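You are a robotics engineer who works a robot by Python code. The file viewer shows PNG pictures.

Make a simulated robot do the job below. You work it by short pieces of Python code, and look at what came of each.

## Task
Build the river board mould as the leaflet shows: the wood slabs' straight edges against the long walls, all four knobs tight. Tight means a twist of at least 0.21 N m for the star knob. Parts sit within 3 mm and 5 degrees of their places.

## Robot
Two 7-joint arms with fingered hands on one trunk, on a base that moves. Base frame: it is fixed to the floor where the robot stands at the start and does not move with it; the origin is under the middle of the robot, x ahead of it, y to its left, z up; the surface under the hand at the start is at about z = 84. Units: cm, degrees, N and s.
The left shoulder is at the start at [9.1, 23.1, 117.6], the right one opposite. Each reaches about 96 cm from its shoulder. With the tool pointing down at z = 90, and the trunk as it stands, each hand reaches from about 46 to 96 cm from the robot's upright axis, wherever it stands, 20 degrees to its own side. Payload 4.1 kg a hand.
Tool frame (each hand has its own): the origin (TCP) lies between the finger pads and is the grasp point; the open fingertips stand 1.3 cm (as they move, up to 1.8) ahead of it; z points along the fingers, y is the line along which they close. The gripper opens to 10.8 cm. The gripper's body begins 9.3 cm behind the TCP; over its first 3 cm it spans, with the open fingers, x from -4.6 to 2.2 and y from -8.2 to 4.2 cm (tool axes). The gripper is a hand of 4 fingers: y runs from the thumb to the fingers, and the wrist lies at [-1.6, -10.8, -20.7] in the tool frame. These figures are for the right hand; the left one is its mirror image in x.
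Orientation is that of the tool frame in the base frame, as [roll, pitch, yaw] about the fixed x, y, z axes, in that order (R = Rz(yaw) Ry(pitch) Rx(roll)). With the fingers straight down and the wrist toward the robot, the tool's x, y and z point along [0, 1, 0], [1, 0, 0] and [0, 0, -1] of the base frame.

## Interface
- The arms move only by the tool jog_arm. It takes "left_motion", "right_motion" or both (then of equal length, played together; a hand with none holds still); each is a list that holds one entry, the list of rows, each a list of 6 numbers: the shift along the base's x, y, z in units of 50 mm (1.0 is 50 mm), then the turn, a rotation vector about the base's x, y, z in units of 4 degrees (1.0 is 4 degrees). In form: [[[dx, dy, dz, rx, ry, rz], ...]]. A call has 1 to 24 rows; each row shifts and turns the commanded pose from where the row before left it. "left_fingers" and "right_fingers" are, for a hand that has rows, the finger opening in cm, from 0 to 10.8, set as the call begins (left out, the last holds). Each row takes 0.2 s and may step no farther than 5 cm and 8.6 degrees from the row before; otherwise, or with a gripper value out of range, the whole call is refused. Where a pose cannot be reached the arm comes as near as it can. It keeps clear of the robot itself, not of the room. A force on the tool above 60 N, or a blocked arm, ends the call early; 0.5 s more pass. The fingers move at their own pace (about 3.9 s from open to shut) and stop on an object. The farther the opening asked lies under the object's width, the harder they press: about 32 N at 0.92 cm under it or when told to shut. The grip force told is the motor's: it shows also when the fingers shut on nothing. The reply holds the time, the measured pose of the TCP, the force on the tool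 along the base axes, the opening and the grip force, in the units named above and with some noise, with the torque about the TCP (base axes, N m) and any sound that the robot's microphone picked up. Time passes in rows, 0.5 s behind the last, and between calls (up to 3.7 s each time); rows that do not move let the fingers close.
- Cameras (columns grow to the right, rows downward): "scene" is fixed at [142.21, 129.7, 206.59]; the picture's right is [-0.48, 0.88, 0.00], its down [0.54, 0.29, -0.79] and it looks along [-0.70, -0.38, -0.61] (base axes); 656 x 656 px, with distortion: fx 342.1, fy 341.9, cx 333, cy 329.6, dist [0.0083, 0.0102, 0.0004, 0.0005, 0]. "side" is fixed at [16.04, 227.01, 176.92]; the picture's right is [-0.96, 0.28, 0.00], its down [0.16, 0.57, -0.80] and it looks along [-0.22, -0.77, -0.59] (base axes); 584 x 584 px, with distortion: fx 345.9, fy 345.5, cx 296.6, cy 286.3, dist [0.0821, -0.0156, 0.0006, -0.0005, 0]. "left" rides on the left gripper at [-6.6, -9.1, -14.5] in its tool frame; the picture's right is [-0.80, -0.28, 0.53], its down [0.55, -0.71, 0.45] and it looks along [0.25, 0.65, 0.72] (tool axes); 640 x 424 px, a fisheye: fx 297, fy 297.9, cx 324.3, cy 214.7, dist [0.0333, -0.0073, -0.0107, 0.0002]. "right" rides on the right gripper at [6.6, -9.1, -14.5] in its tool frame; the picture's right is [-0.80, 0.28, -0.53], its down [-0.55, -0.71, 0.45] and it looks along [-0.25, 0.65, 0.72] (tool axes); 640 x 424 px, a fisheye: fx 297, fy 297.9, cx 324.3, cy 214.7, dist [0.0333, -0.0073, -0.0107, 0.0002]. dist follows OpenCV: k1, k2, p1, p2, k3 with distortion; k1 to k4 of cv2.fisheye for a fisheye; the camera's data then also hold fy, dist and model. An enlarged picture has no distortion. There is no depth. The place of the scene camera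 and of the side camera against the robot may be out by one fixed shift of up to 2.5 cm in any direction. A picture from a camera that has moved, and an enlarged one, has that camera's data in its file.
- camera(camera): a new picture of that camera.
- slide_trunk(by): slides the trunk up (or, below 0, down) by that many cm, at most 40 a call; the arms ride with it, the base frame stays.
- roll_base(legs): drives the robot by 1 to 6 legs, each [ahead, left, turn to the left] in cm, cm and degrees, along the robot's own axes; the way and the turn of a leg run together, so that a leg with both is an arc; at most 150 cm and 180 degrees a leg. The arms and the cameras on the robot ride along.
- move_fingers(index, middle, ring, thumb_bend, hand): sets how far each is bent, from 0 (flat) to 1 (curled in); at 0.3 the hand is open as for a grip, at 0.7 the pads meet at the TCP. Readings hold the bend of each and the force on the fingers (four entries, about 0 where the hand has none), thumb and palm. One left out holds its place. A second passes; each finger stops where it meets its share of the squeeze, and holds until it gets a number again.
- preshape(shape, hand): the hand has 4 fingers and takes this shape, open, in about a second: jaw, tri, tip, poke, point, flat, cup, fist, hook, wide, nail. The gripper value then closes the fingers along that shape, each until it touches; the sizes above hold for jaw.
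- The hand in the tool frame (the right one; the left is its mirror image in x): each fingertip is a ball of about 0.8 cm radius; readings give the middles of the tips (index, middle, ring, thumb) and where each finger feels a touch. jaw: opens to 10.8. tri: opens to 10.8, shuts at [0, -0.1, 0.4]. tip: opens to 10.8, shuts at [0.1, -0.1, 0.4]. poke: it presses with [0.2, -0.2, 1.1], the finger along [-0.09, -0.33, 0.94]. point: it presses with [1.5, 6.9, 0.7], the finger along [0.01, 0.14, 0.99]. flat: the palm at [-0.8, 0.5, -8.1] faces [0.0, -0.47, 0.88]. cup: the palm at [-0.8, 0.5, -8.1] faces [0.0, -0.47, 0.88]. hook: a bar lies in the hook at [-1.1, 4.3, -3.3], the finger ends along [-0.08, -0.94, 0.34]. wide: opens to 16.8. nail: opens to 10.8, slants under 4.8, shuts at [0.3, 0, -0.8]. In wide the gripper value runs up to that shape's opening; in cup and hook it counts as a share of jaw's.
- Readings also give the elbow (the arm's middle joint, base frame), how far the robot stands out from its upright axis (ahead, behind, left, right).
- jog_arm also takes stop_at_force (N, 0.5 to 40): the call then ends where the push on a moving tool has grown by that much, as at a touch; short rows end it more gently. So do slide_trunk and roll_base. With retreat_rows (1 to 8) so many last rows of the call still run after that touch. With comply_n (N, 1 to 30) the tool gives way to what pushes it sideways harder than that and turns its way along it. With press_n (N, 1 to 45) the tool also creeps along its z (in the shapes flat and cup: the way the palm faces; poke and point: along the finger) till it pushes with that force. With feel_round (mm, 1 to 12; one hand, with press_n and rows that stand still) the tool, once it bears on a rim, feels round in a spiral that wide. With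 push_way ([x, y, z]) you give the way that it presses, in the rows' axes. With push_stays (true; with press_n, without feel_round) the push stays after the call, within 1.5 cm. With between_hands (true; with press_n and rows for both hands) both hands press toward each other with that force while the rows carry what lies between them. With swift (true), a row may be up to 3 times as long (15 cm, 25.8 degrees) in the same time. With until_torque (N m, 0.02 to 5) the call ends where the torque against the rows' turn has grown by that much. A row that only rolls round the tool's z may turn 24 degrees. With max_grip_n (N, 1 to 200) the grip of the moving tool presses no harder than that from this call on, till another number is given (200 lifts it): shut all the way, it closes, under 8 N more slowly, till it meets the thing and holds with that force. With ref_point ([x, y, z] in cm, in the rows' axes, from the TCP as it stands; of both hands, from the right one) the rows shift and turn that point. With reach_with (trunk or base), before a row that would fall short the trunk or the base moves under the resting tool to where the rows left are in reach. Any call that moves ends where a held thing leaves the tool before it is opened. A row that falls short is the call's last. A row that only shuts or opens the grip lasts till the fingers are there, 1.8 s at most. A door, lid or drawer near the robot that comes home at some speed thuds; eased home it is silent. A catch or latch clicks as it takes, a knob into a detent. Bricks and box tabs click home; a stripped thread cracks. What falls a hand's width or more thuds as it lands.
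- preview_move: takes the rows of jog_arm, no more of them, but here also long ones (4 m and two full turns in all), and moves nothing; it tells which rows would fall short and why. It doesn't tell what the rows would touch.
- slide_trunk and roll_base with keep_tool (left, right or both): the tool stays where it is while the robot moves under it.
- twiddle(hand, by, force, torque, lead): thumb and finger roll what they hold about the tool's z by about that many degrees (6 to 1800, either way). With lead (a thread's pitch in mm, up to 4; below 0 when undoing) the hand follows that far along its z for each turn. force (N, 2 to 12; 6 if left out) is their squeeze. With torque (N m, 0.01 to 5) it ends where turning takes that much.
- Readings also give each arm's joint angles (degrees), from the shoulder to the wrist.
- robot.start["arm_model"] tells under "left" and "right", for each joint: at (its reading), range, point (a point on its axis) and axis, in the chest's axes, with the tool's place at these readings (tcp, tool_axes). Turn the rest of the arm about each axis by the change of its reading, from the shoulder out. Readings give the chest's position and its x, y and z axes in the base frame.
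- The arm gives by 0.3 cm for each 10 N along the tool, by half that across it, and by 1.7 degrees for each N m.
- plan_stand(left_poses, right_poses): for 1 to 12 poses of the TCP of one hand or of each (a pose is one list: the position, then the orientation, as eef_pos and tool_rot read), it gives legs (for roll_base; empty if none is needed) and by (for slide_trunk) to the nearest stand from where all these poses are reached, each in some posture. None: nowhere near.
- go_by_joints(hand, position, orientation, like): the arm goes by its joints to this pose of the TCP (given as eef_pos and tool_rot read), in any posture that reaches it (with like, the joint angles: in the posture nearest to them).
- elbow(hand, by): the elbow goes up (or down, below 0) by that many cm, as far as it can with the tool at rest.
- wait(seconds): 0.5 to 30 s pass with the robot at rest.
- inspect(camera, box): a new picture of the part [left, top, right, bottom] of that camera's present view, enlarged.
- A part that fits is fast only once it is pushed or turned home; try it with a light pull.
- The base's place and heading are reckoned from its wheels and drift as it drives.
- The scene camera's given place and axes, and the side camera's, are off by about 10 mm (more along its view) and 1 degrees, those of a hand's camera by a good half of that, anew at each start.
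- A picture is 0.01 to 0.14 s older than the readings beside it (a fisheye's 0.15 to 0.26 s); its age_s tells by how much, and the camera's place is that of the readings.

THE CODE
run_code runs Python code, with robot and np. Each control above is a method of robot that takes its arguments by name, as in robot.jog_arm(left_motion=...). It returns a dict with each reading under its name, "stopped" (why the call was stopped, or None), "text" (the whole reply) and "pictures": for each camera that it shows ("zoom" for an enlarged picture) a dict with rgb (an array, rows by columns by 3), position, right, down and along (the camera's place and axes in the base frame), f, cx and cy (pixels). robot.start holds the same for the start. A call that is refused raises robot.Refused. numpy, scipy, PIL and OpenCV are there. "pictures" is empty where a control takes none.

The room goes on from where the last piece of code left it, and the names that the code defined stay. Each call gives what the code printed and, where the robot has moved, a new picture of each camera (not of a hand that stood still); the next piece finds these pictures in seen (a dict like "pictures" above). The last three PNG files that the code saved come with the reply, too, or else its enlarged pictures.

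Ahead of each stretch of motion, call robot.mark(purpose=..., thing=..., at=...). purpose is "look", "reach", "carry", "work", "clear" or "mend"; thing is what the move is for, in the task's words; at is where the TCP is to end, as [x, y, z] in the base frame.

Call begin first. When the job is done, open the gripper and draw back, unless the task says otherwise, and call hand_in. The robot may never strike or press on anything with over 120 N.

Request:
begin()

```text
The code runs in /workdir/runs/start0.
t: 0.0
left_eef_pos: [65.54, -12.73, 108.81]
left_tool_rot: [-179.9, -0.1, 90.0]
left_contact_force: [0.5, -0.7, 0.4]
left_wrist_torque: [0.0, 0.02, 0.03]
left_opening: 10.75
left_grasp_force: 0.0
left_shape: jaw
left_bend: [0.3, 0.3, 0.3, 0.3]
left_finger forces: [0.1, 0.1, 0.1, 0.1, 0.0, 0.1]
left_fingertips: [[-0.93, 6.12, 0.42], [0.97, 6.25, 0.44], [2.85, 6.19, -0.05], [0.77, -6.1, 0.13]]
left_joint angles: [106.0, 24.1, -73.0, 72.0, -108.9, 83.7, -109.0]
left_elbow: [46.0, 21.28, 128.94]
right_eef_pos: [40.9, -53.76, 116.53]
right_tool_rot: [-179.9, 0.0, 90.0]
right_contact_force: [1.0, 0.0, -0.5]
right_wrist_torque: [0.01, 0.03, 0.02]
right_opening: 10.8
right_grasp_force: 0.1
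right_shape: jaw
right_bend: [0.3, 0.3, 0.3, 0.3]
right_finger forces: [0.1, 0.0, 0.0, 0.1, 0.0, 0.0]
right_fingertips: [[0.95, 6.14, 0.33], [-1.01, 6.22, 0.36], [-2.78, 6.25, -0.03], [-0.7, -6.08, 0.17]]
right_joint angles: [32.7, 147.1, -54.7, 110.6, -25.2, 38.2, 148.2]
right_elbow: [-2.56, -47.64, 143.74]
trunk travel left (down, up): [-65.6, 28.4]
robot x, y, heading: [0.35, 0.02, 0.1]
stands out: [73.7, 28.9, 30.5, 66.6]
chest position: [0.31, -0.16, 114.99]
chest axes: [[1.0, 0.0, -0.0031], [0.0, 1.0, 0.0022], [0.0031, -0.0022, 1.0]]
at 0 s; pictures: scene, right, left, side
```

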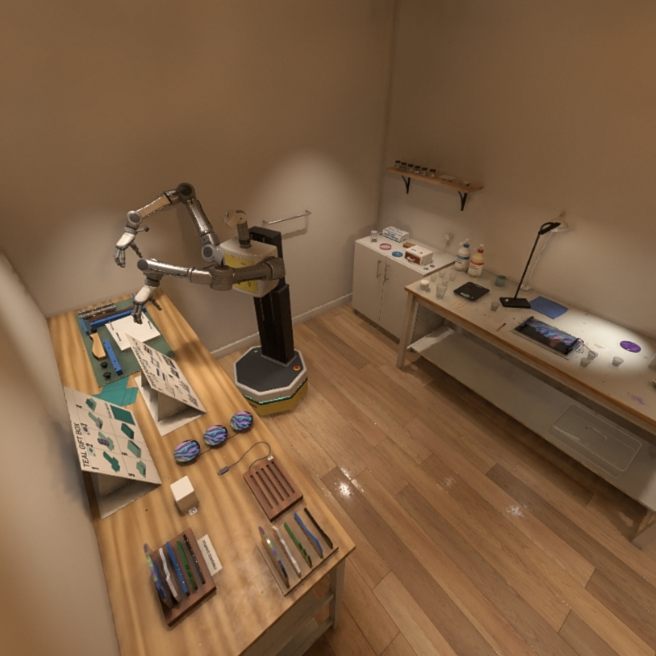

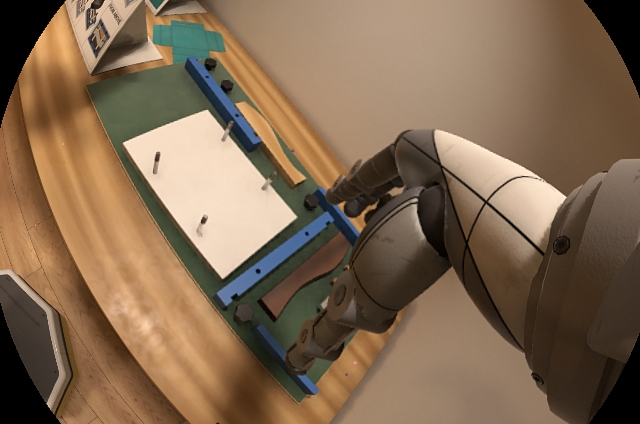

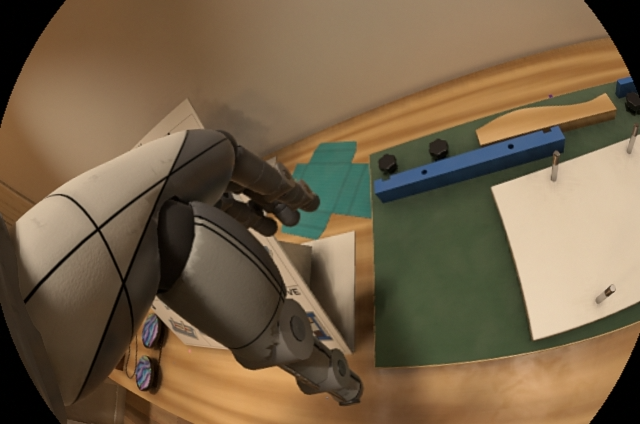

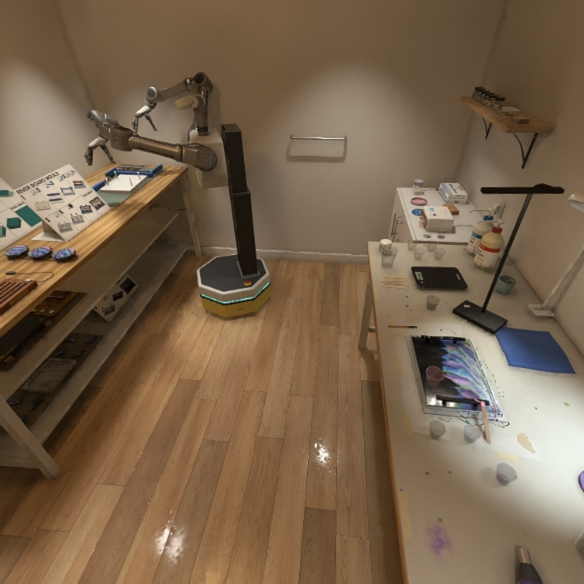

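```python
from PIL import Image
import json, pickle
print(robot.start.keys())
print(robot.start["arm_model"])
def save(p,name,scale=1):
    im=Image.fromarray(np.array(p['rgb']).astype(np.uint8))
    if scale!=1: im=im.resize((int(im.width*scale),int(im.height*scale)),Image.LANCZOS)
    im.save(name)
r=robot.inspect(camera="side",box=[10,155,120,250])
print(r['text'])
z=r['pictures']['zoom']; print({k:v for k,v in z.items() if k!='rgb'}, z['rgb'].shape)
save(z,'a.png')
r=robot.inspect(camera="scene",box=[65,285,185,405])
z=r['pictures']['zoom']; print({k:v for k,v in z.items() if k!='rgb'}, z['rgb'].shape)
save(z,'b.png')
r=robot.inspect(camera="scene",box=[115,325,215,425])
z=r['pictures']['zoom']; 
save(z,'c.png')
```

```text
dict_keys(['stopped', 'text', 't', 'left_eef_pos', 'left_tool_rot', 'left_contact_force', 'left_wrist_torque', 'left_opening', 'left_grasp_force', 'left_shape', 'left_bend', 'left_finger forces', 'left_fingertips', 'left_joint angles', 'left_elbow', 'right_eef_pos', 'right_tool_rot', 'right_contact_force', 'right_wrist_torque', 'right_opening', 'right_grasp_force', 'right_shape', 'right_bend', 'right_finger forces', 'right_fingertips', 'right_joint angles', 'right_elbow', 'trunk travel left (down, up)', 'robot x, y, heading', 'stands out', 'chest position', 'chest axes', 'pictures', 'arm_model'])
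{'left': {'at': [105.98, 24.09, -73.03, 71.97, -108.85, 83.71, -108.97], 'range': [[-66.0, 170.0], [-23.0, 147.0], [-147.0, 147.0], [2.0, 144.0], [-164.0, 164.0], [-115.0, 115.0], [-172.0, 172.0]], 'point': [[6.64, 16.82, 0.01], [8.72, 23.37, 2.66], [19.68, 23.76, 6.1], [45.32, 21.54, 14.19], [51.57, 12.69, 16.25], [53.93, -10.53, 15.03], [57.27, -10.55, 10.65]], 'axis': [[0.0009, -0.956, -0.2934], [-0.2782, -0.2821, 0.9182], [-0.9535, -0.0346, -0.2995], [0.3, -0.0101, -0.9539], [-0.3236, 0.9396, -0.1117], [0.7523, 0.3271, 0.5719], [-0.6059, 0.0026, 0.7955]], 'slides': [False, False, False, False, False, False, False], 'tcp': [64.86, -12.22, -5.61], 'tool_axes': [[-0.0002, 1.0, -0.0034], [1.0, 0.0002, 0.0051], [0.0051, -0.0034, -1.0]]}, 'right': {'at': [32.69, 147.1, -54.73, 110.64, -25.21, 38.19, 148.25], 'range': [[-66.0, 170.0], [-23.0, 147.0], [-147.0, 147.0], [2.0, 144.0], [-164.0, 164.0], [-115.0, 115.0], [-172.0, 172.0]], 'point': [[6.64, -16.31, 0.09], [7.82, -23.57, 0.44], [3.81, -30.13, 8.97], [-2.94, -47.23, 28.73], [6.39, -52.99, 27.64], [29.2, -54.77, 22.83], [32.53, -54.78, 18.45]], 'axis': [[-0.0009, -0.9547, 0.2976], [-0.84, -0.1608, -0.5183], [-0.3489, -0.5715, 0.7427], [0.4457, 0.5959, 0.668], [0.8944, -0.3264, -0.3057], [0.4186, 0.8517, 0.3153], [0.6057, -0.0031, -0.7957]], 'slides': [False, False, False, False, False, False, False], 'tcp': [40.12, -53.23, 2.18], 'tool_axes': [[-0.0002, 1.0, -0.004], [1.0, 0.0002, 0.0049], [0.0049, -0.004, -1.0]]}}
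5.71 times; it has an f, cx and cy of its own
{'position': array([ 16.04, 227.01, 176.92]), 'right': array([-0.9608,  0.2771,  0.    ]), 'down': array([ 0.1645,  0.5702, -0.8048]), 'along': array([-0.2231, -0.7733, -0.5935]), 'f': 1975.8, 'cx': 1563.9, 'cy': 756.7, 'age_s': 0.086} (584, 584, 3)
{'position': array([142.21, 129.7 , 206.59]), 'right': array([-0.4755,  0.8797,  0.    ]), 'down': array([ 0.5376,  0.2906, -0.7916]), 'along': array([-0.6964, -0.3764, -0.6111]), 'f': 1872.1, 'cx': 1459.7, 'cy': 244.0, 'age_s': 0.084} (656, 656, 3)
at 0 s; pictures: a.png, b.png, c.png
```

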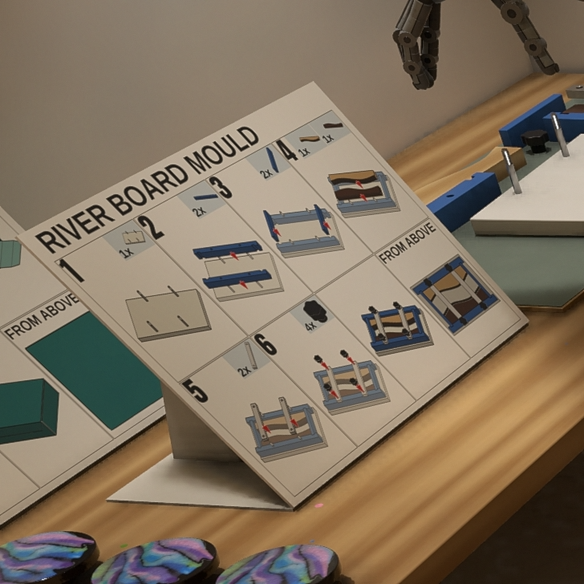

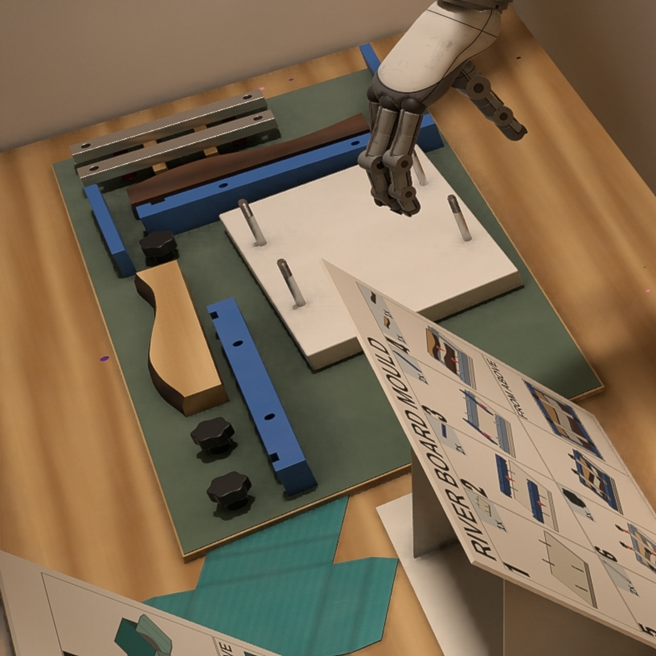

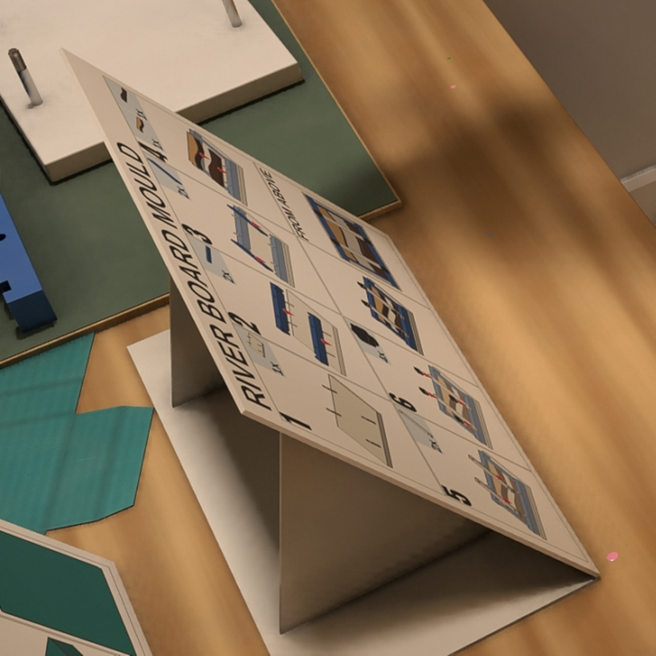

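```python
Z={}
def zoom(cam,box,name=None,scale=1):
    r=robot.inspect(camera=cam,box=box)
    z=r['pictures']['zoom']
    if name: save(z,name,scale)
    return z
Z['l1']=zoom('side',[30,170,90,210],'a.png',1.6)
Z['l2']=zoom('side',[50,195,110,245],'b.png',1.6)
Z['l3']=zoom('right',[60,0,160,80],'c.png',1.4)
```

```text
at 0 s; pictures: a.png, b.png, c.png
```

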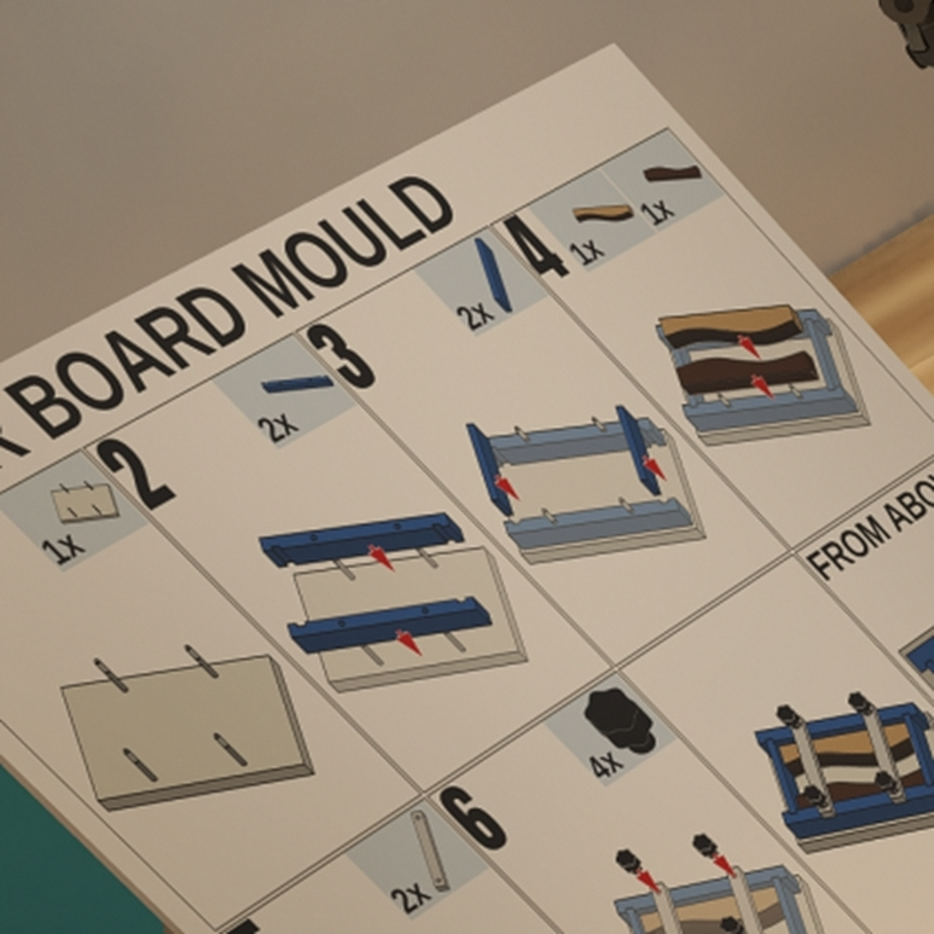

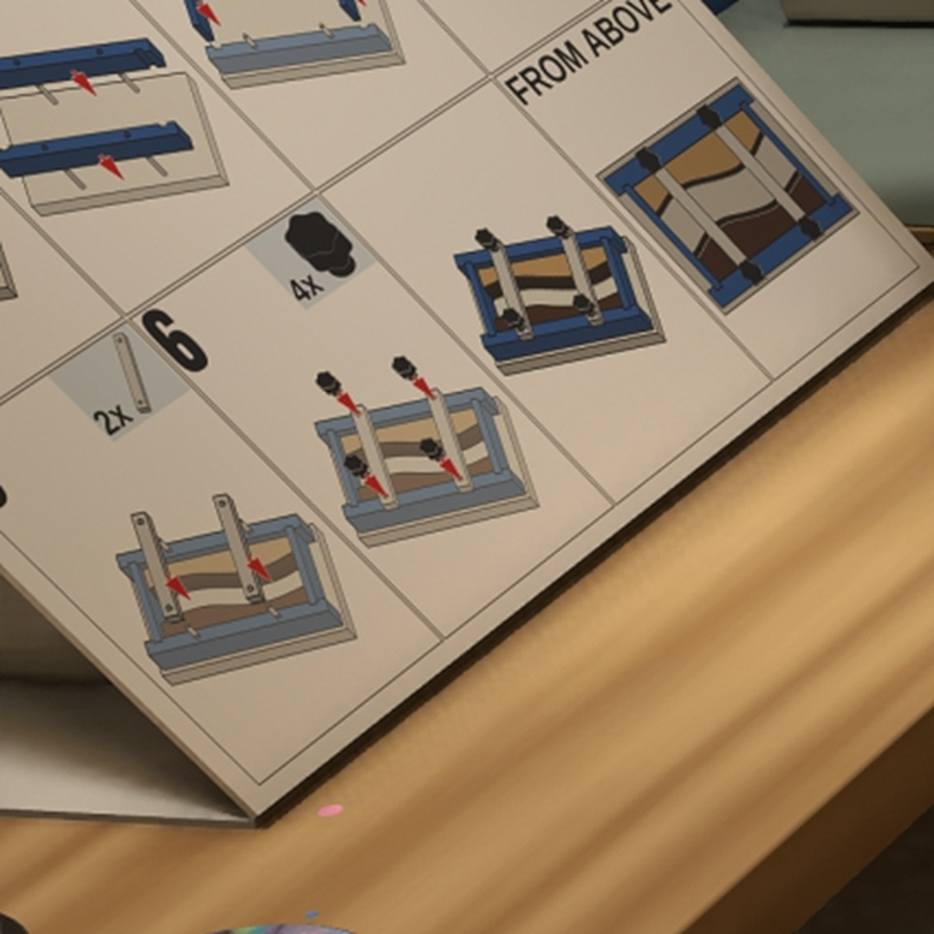

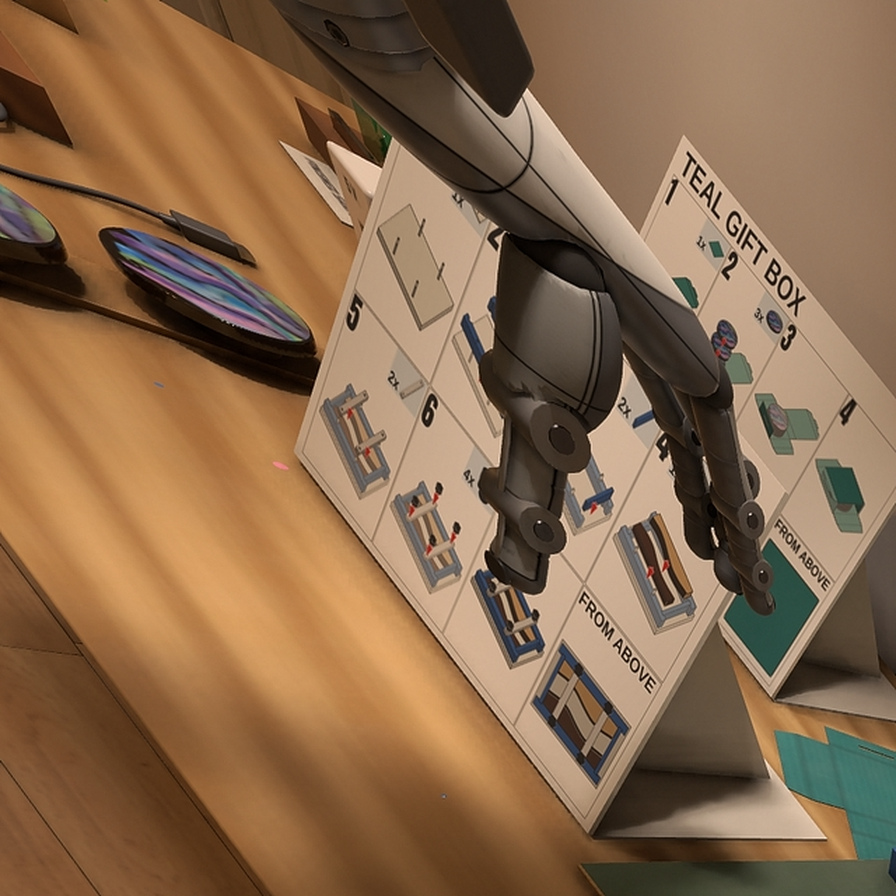

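```python
Z['r0']=zoom('right',[110,90,320,300],'a.png',1.5)
Z['r1']=zoom('right',[200,190,400,410],'b.png',1.5)
Z['lf0']=zoom('left',[365,60,640,350],'c.png',1.5)
for k in ['r0','r1','lf0']: print({kk:v for kk,v in Z[k].items() if kk!='rgb'}, Z[k]['rgb'].shape)
for k,p in robot.start['pictures'].items(): print(k,{kk:v for kk,v in p.items() if kk!='rgb'})
```

```text
{'position': array([ 31.74, -47.24, 131.05]), 'right': array([ 0.2832, -0.7981,  0.5318]), 'down': array([-0.7061, -0.5488, -0.4475]), 'along': array([ 0.649 , -0.2487, -0.719 ]), 'f': 699.8, 'cx': 649.8, 'cy': 384.6, 'age_s': 0.201} (640, 640, 3)
{'position': array([ 31.74, -47.24, 131.05]), 'right': array([ 0.2832, -0.7981,  0.5318]), 'down': array([-0.7061, -0.5488, -0.4475]), 'along': array([ 0.649 , -0.2487, -0.719 ]), 'f': 712.0, 'cx': 396.8, 'cy': 62.2, 'age_s': 0.201} (640, 640, 3)
{'position': array([ 56.46, -19.4 , 123.24]), 'right': array([-0.2828, -0.7973, -0.5333]), 'down': array([-0.7074,  0.5489, -0.4455]), 'along': array([ 0.6478,  0.2512, -0.7192]), 'f': 149.2, 'cx': 319.8, 'cy': 319.8, 'age_s': 0.242} (640, 640, 3)
scene {'position': array([142.21, 129.7 , 206.59]), 'right': array([-0.4755,  0.8797,  0.    ]), 'down': array([ 0.5376,  0.2906, -0.7916]), 'along': array([-0.6964, -0.3764, -0.6111]), 'f': 342.1, 'cx': 333.0, 'cy': 329.6, 'fy': 341.9, 'dist': array([0.0083, 0.0102, 0.0004, 0.0005, 0.    ]), 'model': 'radial', 'age_s': 0.084}
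right {'position': array([ 31.74, -47.24, 131.05]), 'right': array([ 0.2832, -0.7981,  0.5318]), 'down': array([-0.7061, -0.5488, -0.4475]), 'along': array([ 0.649 , -0.2487, -0.719 ]), 'f': 297.0, 'cx': 324.3, 'cy': 214.7, 'fy': 297.9, 'dist': array([ 0.0333, -0.0073, -0.0107,  0.0002]), 'model': 'fisheye', 'age_s': 0.201}
left {'position': array([ 56.46, -19.4 , 123.24]), 'right': array([-0.2828, -0.7973, -0.5333]), 'down': array([-0.7074,  0.5489, -0.4455]), 'along': array([ 0.6478,  0.2512, -0.7192]), 'f': 297.0, 'cx': 324.3, 'cy': 214.7, 'fy': 297.9, 'dist': array([ 0.0333, -0.0073, -0.0107,  0.0002]), 'model': 'fisheye', 'age_s': 0.242}
side {'position': array([ 16.04, 227.01, 176.92]), 'right': array([-0.9608,  0.2771,  0.    ]), 'down': array([ 0.1645,  0.5702, -0.8048]), 'along': array([-0.2231, -0.7733, -0.5935]), 'f': 345.9, 'cx': 296.6, 'cy': 286.3, 'fy': 345.5, 'dist': array([ 0.0821, -0.0156,  0.0006, -0.0005,  0.    ]), 'model': 'radial', 'age_s': 0.086}
at 0 s; pictures: a.png, b.png, c.png
```

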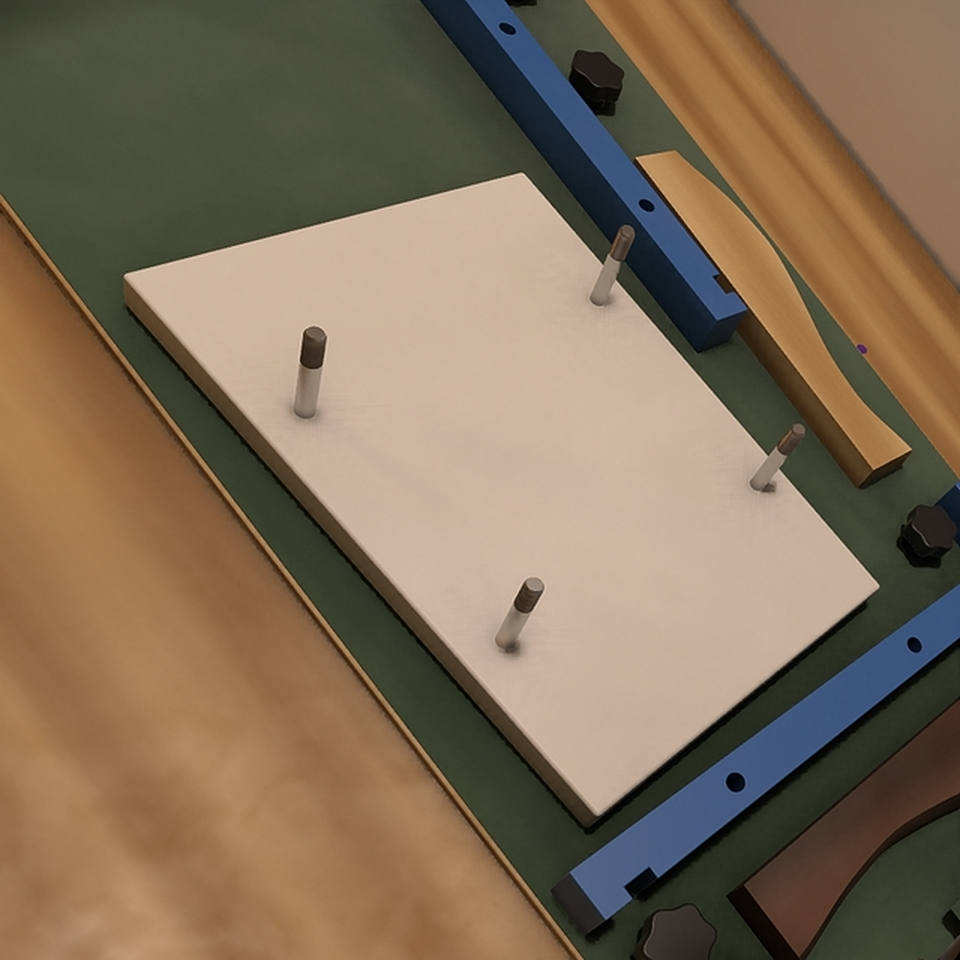

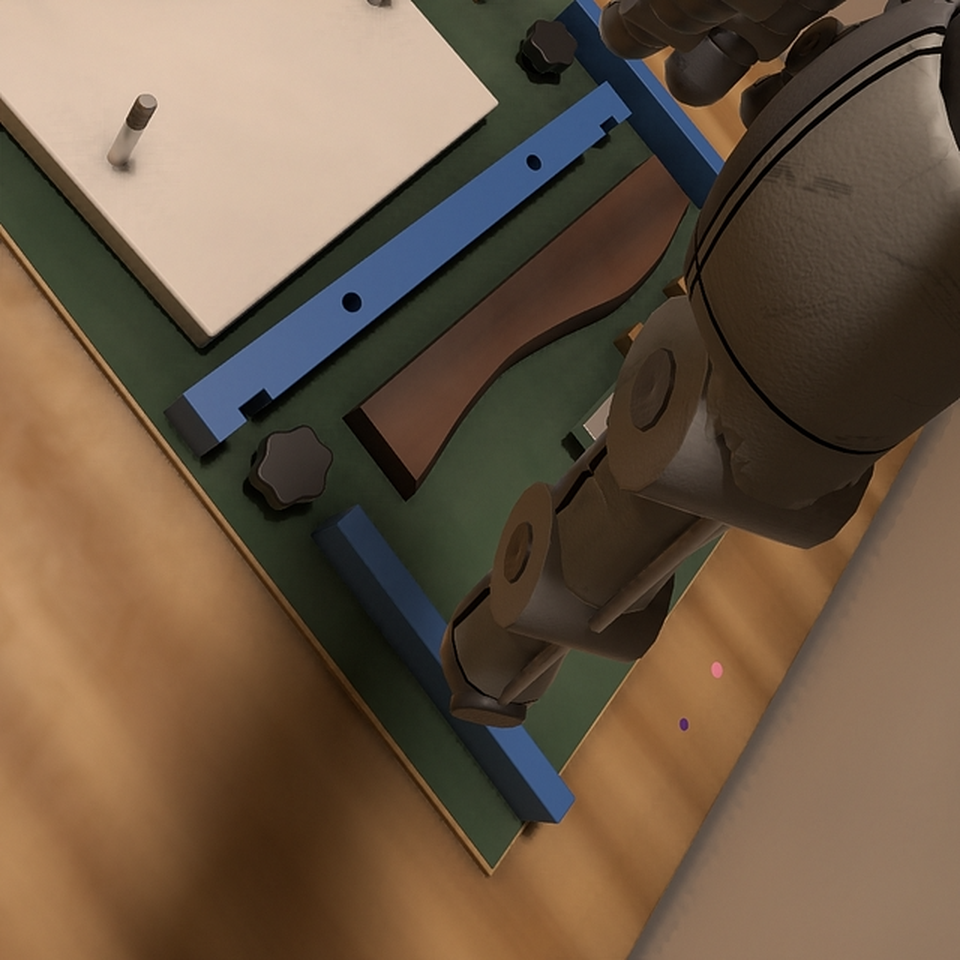

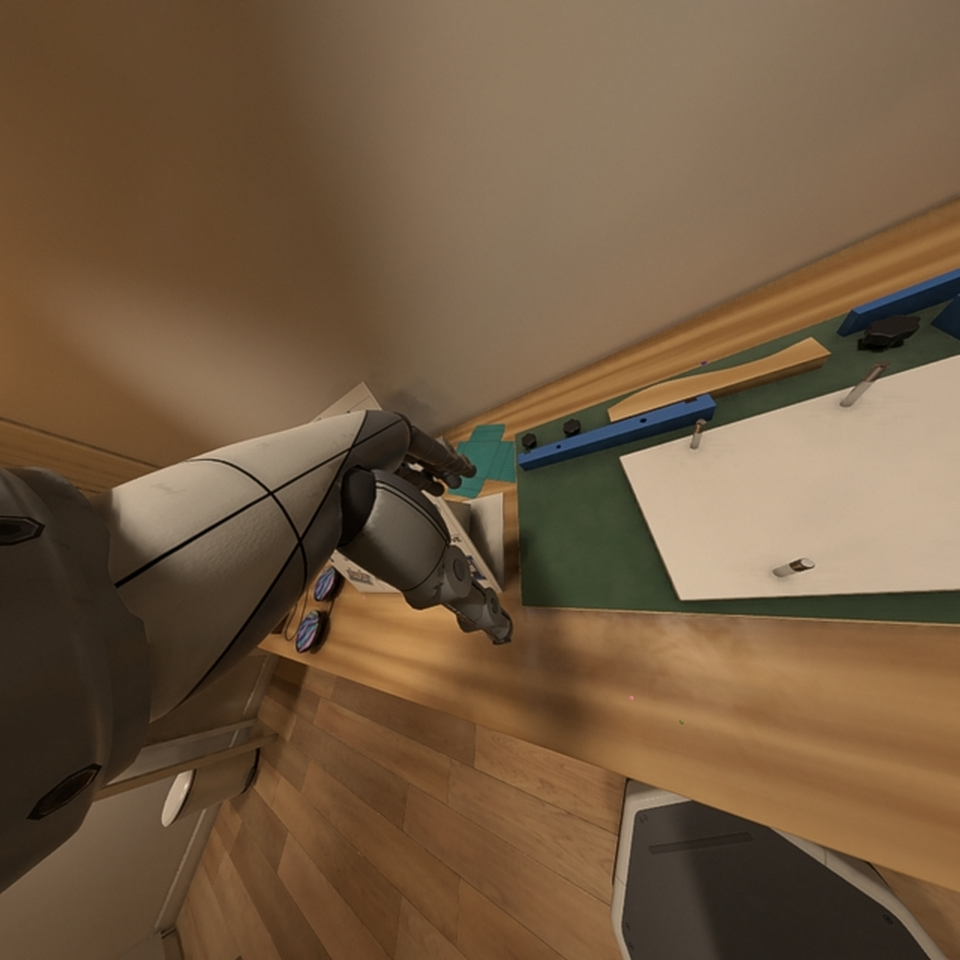

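```python
import time, cv2
from scipy.spatial.transform import Rotation as Rot
from PIL import ImageDraw, ImageFont
def camR(p):
    M=np.array([p['right'],p['down'],p['along']],float).T
    u,s,vt=np.linalg.svd(M); return u@vt
def proj(p,X):
    X=np.atleast_2d(np.array(X,float)); q=(X-p['position'])@camR(p)
    x=q[:,0]/q[:,2]; y=q[:,1]/q[:,2]
    m=p.get('model')
    if m=='fisheye':
        r=np.hypot(q[:,0],q[:,1]); th=np.arctan2(r,q[:,2]); k=p['dist']
        td=th*(1+k[0]*th**2+k[1]*th**4+k[2]*th**6+k[3]*th**8)
        x=td*q[:,0]/np.maximum(r,1e-9); y=td*q[:,1]/np.maximum(r,1e-9)
    elif m=='radial':
        k=p['dist']; r2=x*x+y*y; d=1+k[0]*r2+k[1]*r2**2+k[4]*r2**3
        x,y=x*d+2*k[2]*x*y+k[3]*(r2+2*x*x), y*d+k[2]*(r2+2*y*y)+2*k[3]*x*y
    return np.stack([p['f']*x+p['cx'],p.get('fy',p['f'])*y+p['cy']],1)
def ray(p,uv):
    x=(uv[0]-p['cx'])/p['f']; y=(uv[1]-p['cy'])/p.get('fy',p['f'])
    m=p.get('model')
    if m=='fisheye':
        td=np.hypot(x,y); th=td; k=p['dist']
        for _ in range(30): th=td/(1+k[0]*th**2+k[1]*th**4+k[2]*th**6+k[3]*th**8)
        d=np.array([np.sin(th)*x/td,np.sin(th)*y/td,np.cos(th)])
    elif m=='radial':
        q=cv2.undistortPoints(np.array([[[x,y]]],float),np.eye(3),np.array(p['dist']))[0,0]; d=np.array([q[0],q[1],1])
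    else: d=np.array([x,y,1.])
    d=camR(p)@d; return d/np.linalg.norm(d)
def onz(p,uv,z):
    d=ray(p,uv); o=np.array(p['position'],float); return o+d*(z-o[2])/d[2]
def tri(obs):
    A=np.zeros((3,3)); b=np.zeros(3)
    for p,uv in obs:
        d=ray(p,uv); M=np.eye(3)-np.outer(d,d); A+=M; b+=M@p['position']
    X=np.linalg.solve(A,b)
    return X,[float(np.linalg.norm(np.cross(X-p['position'],ray(p,uv)))) for p,uv in obs]
def ortho(p,z,xr,yr,s=10,grid=5):
    # picture: up = +x, left = +y
    H=int((xr[1]-xr[0])*s); W=int((yr[1]-yr[0])*s)
    xs=xr[1]-(np.arange(H))/s; ys=yr[1]-(np.arange(W))/s
    XX,YY=np.meshgrid(xs,ys,indexing='ij')
    uv=proj(p,np.stack([XX.ravel(),YY.ravel(),np.full(XX.size,z)],1)).astype(np.float32)
    im=cv2.remap(np.array(p['rgb']).astype(np.uint8),uv[:,0].reshape(H,W),uv[:,1].reshape(H,W),cv2.INTER_CUBIC)
    im=Image.fromarray(im)
    if grid:
        d=ImageDraw.Draw(im,'RGBA')
        for x in np.arange(np.ceil(xr[0]/grid)*grid,xr[1],grid):
            d.line([(0,(xr[1]-x)*s),(W,(xr[1]-x)*s)],fill=(255,255,0,70)); d.text((2,(xr[1]-x)*s),'%g'%x,fill=(255,255,0,255))
        for y in np.arange(np.ceil(yr[0]/grid)*grid,yr[1],grid):
            d.line([((yr[1]-y)*s,0),((yr[1]-y)*s,H)],fill=(255,255,0,70)); d.text(((yr[1]-y)*s+2,2),'%g'%y,fill=(255,255,0,255))
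    return im
S=robot.start['pictures']
def full(cam):
    return robot.camera(camera=cam)['pictures'][cam]
def zat(cam,X,half,base=None):
    p=base if base is not None else full(cam)
    u,v=proj(p,X)[0]; H,W=p['rgb'].shape[:2]
    box=[max(0,u-half),max(0,v-half),min(W,u+half),min(H,v+half)]
    return zoom(cam,[int(round(b)) for b in box])
Z['s1']=zoom('scene',[70,290,130,350],'a.png',1.5)
Z['s2']=zoom('scene',[80,330,140,390],'b.png',1.5)
Z['sd1']=zoom('side',[90,150,170,215],'c.png',1.7)
print(Z['s1']['f'],Z['sd1']['f'])
```

```text
3751.7 2630.4
at 0 s; pictures: a.png, b.png, c.png
```

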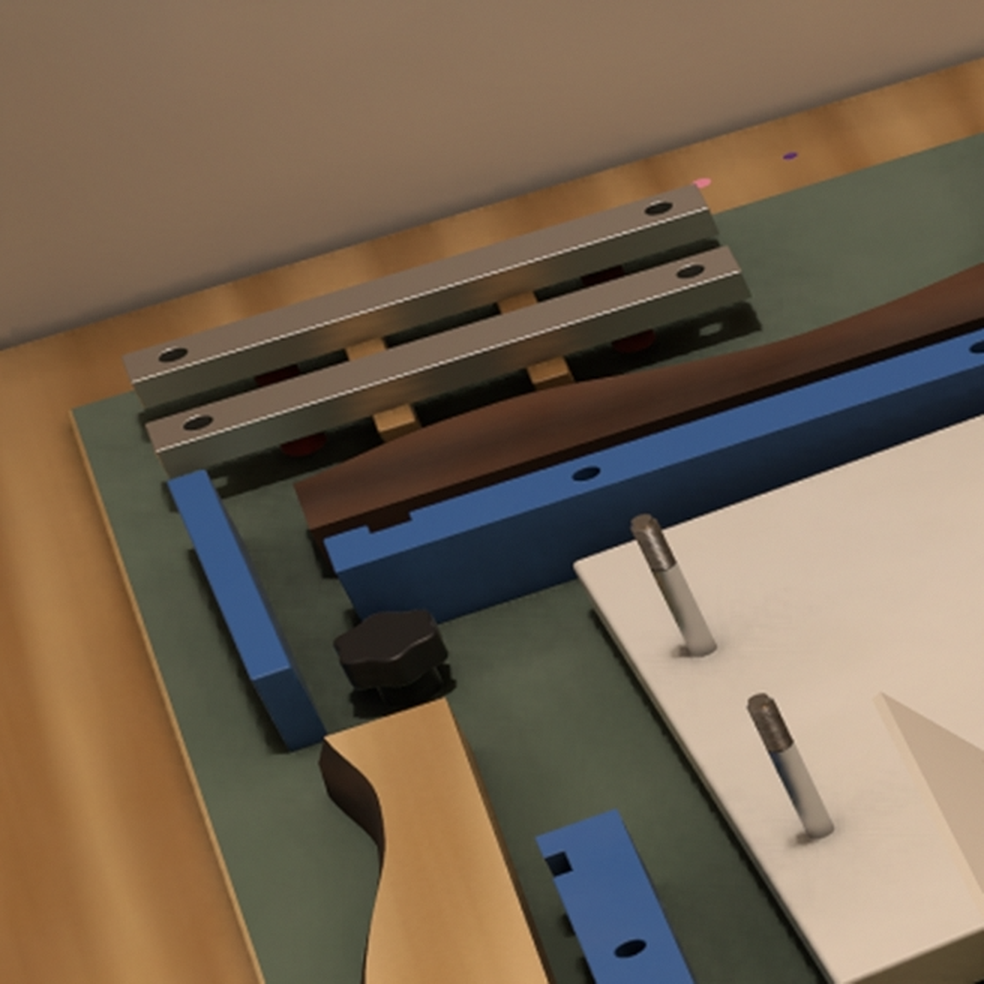

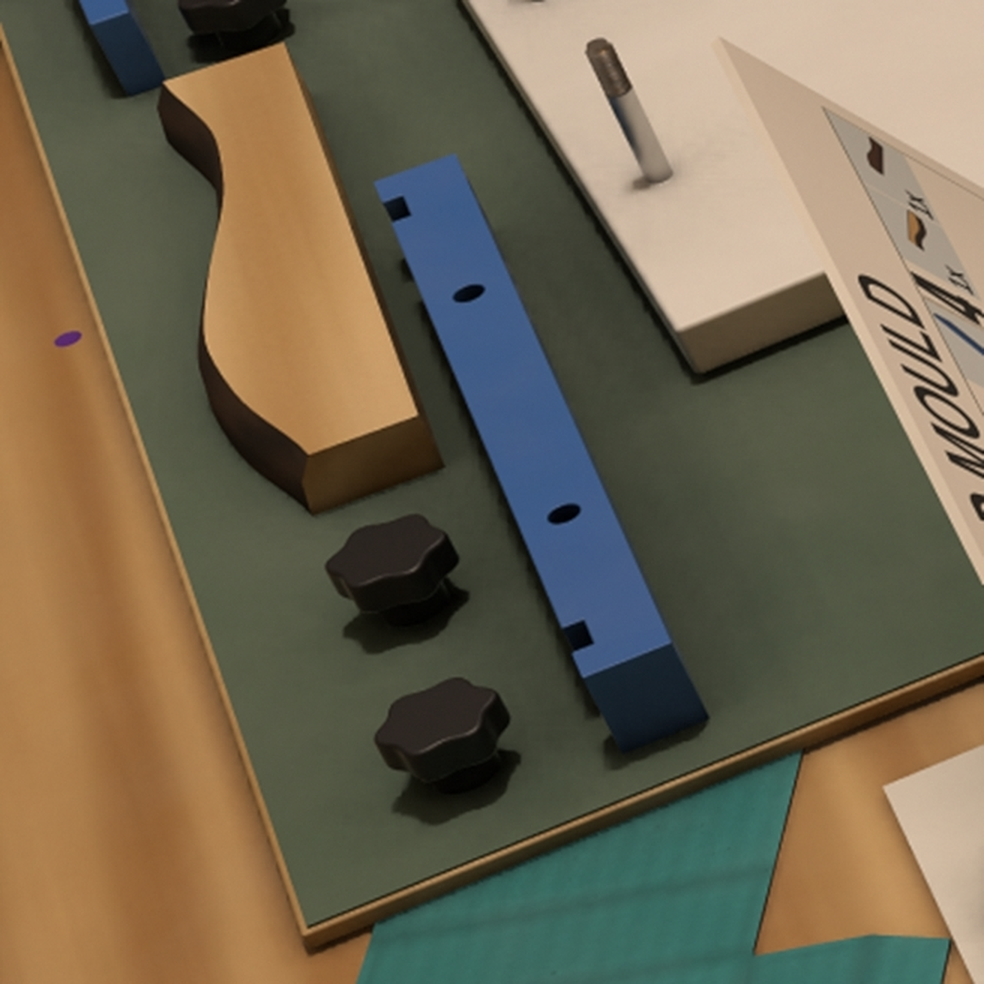

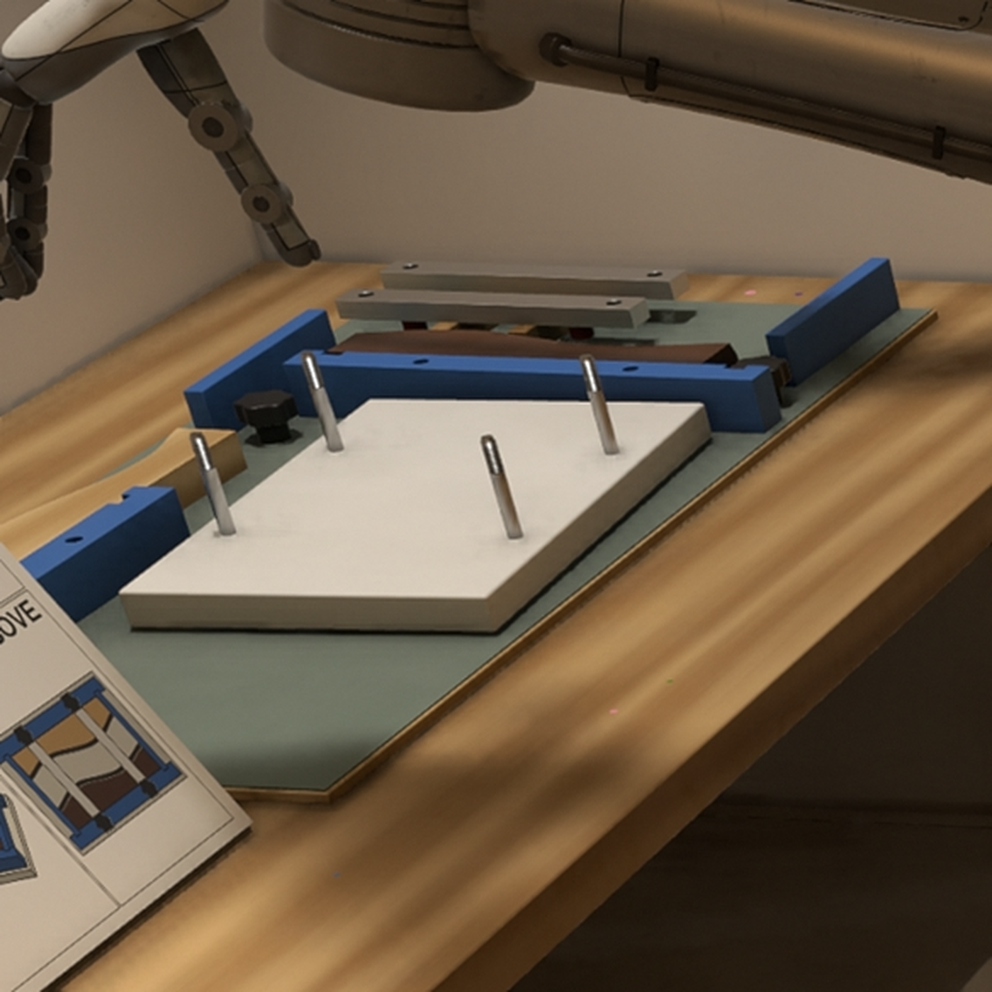

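```python
Z['lf1']=zoom('left',[370,110,510,250],'a.png',1.5)
Z['lf2']=zoom('left',[470,90,600,220],'b.png',1.5)
Z['lf3']=zoom('left',[500,240,615,355],'c.png',1.5)
for k in ['lf1','lf2','lf3']: print(Z[k]['f'],Z[k]['cx'],Z[k]['cy'])
```

```text
1084.4 -168.8 473.6
712.0 -377.1 540.3
645.5 -429.3 31.7
at 0 s; pictures: a.png, b.png, c.png
```

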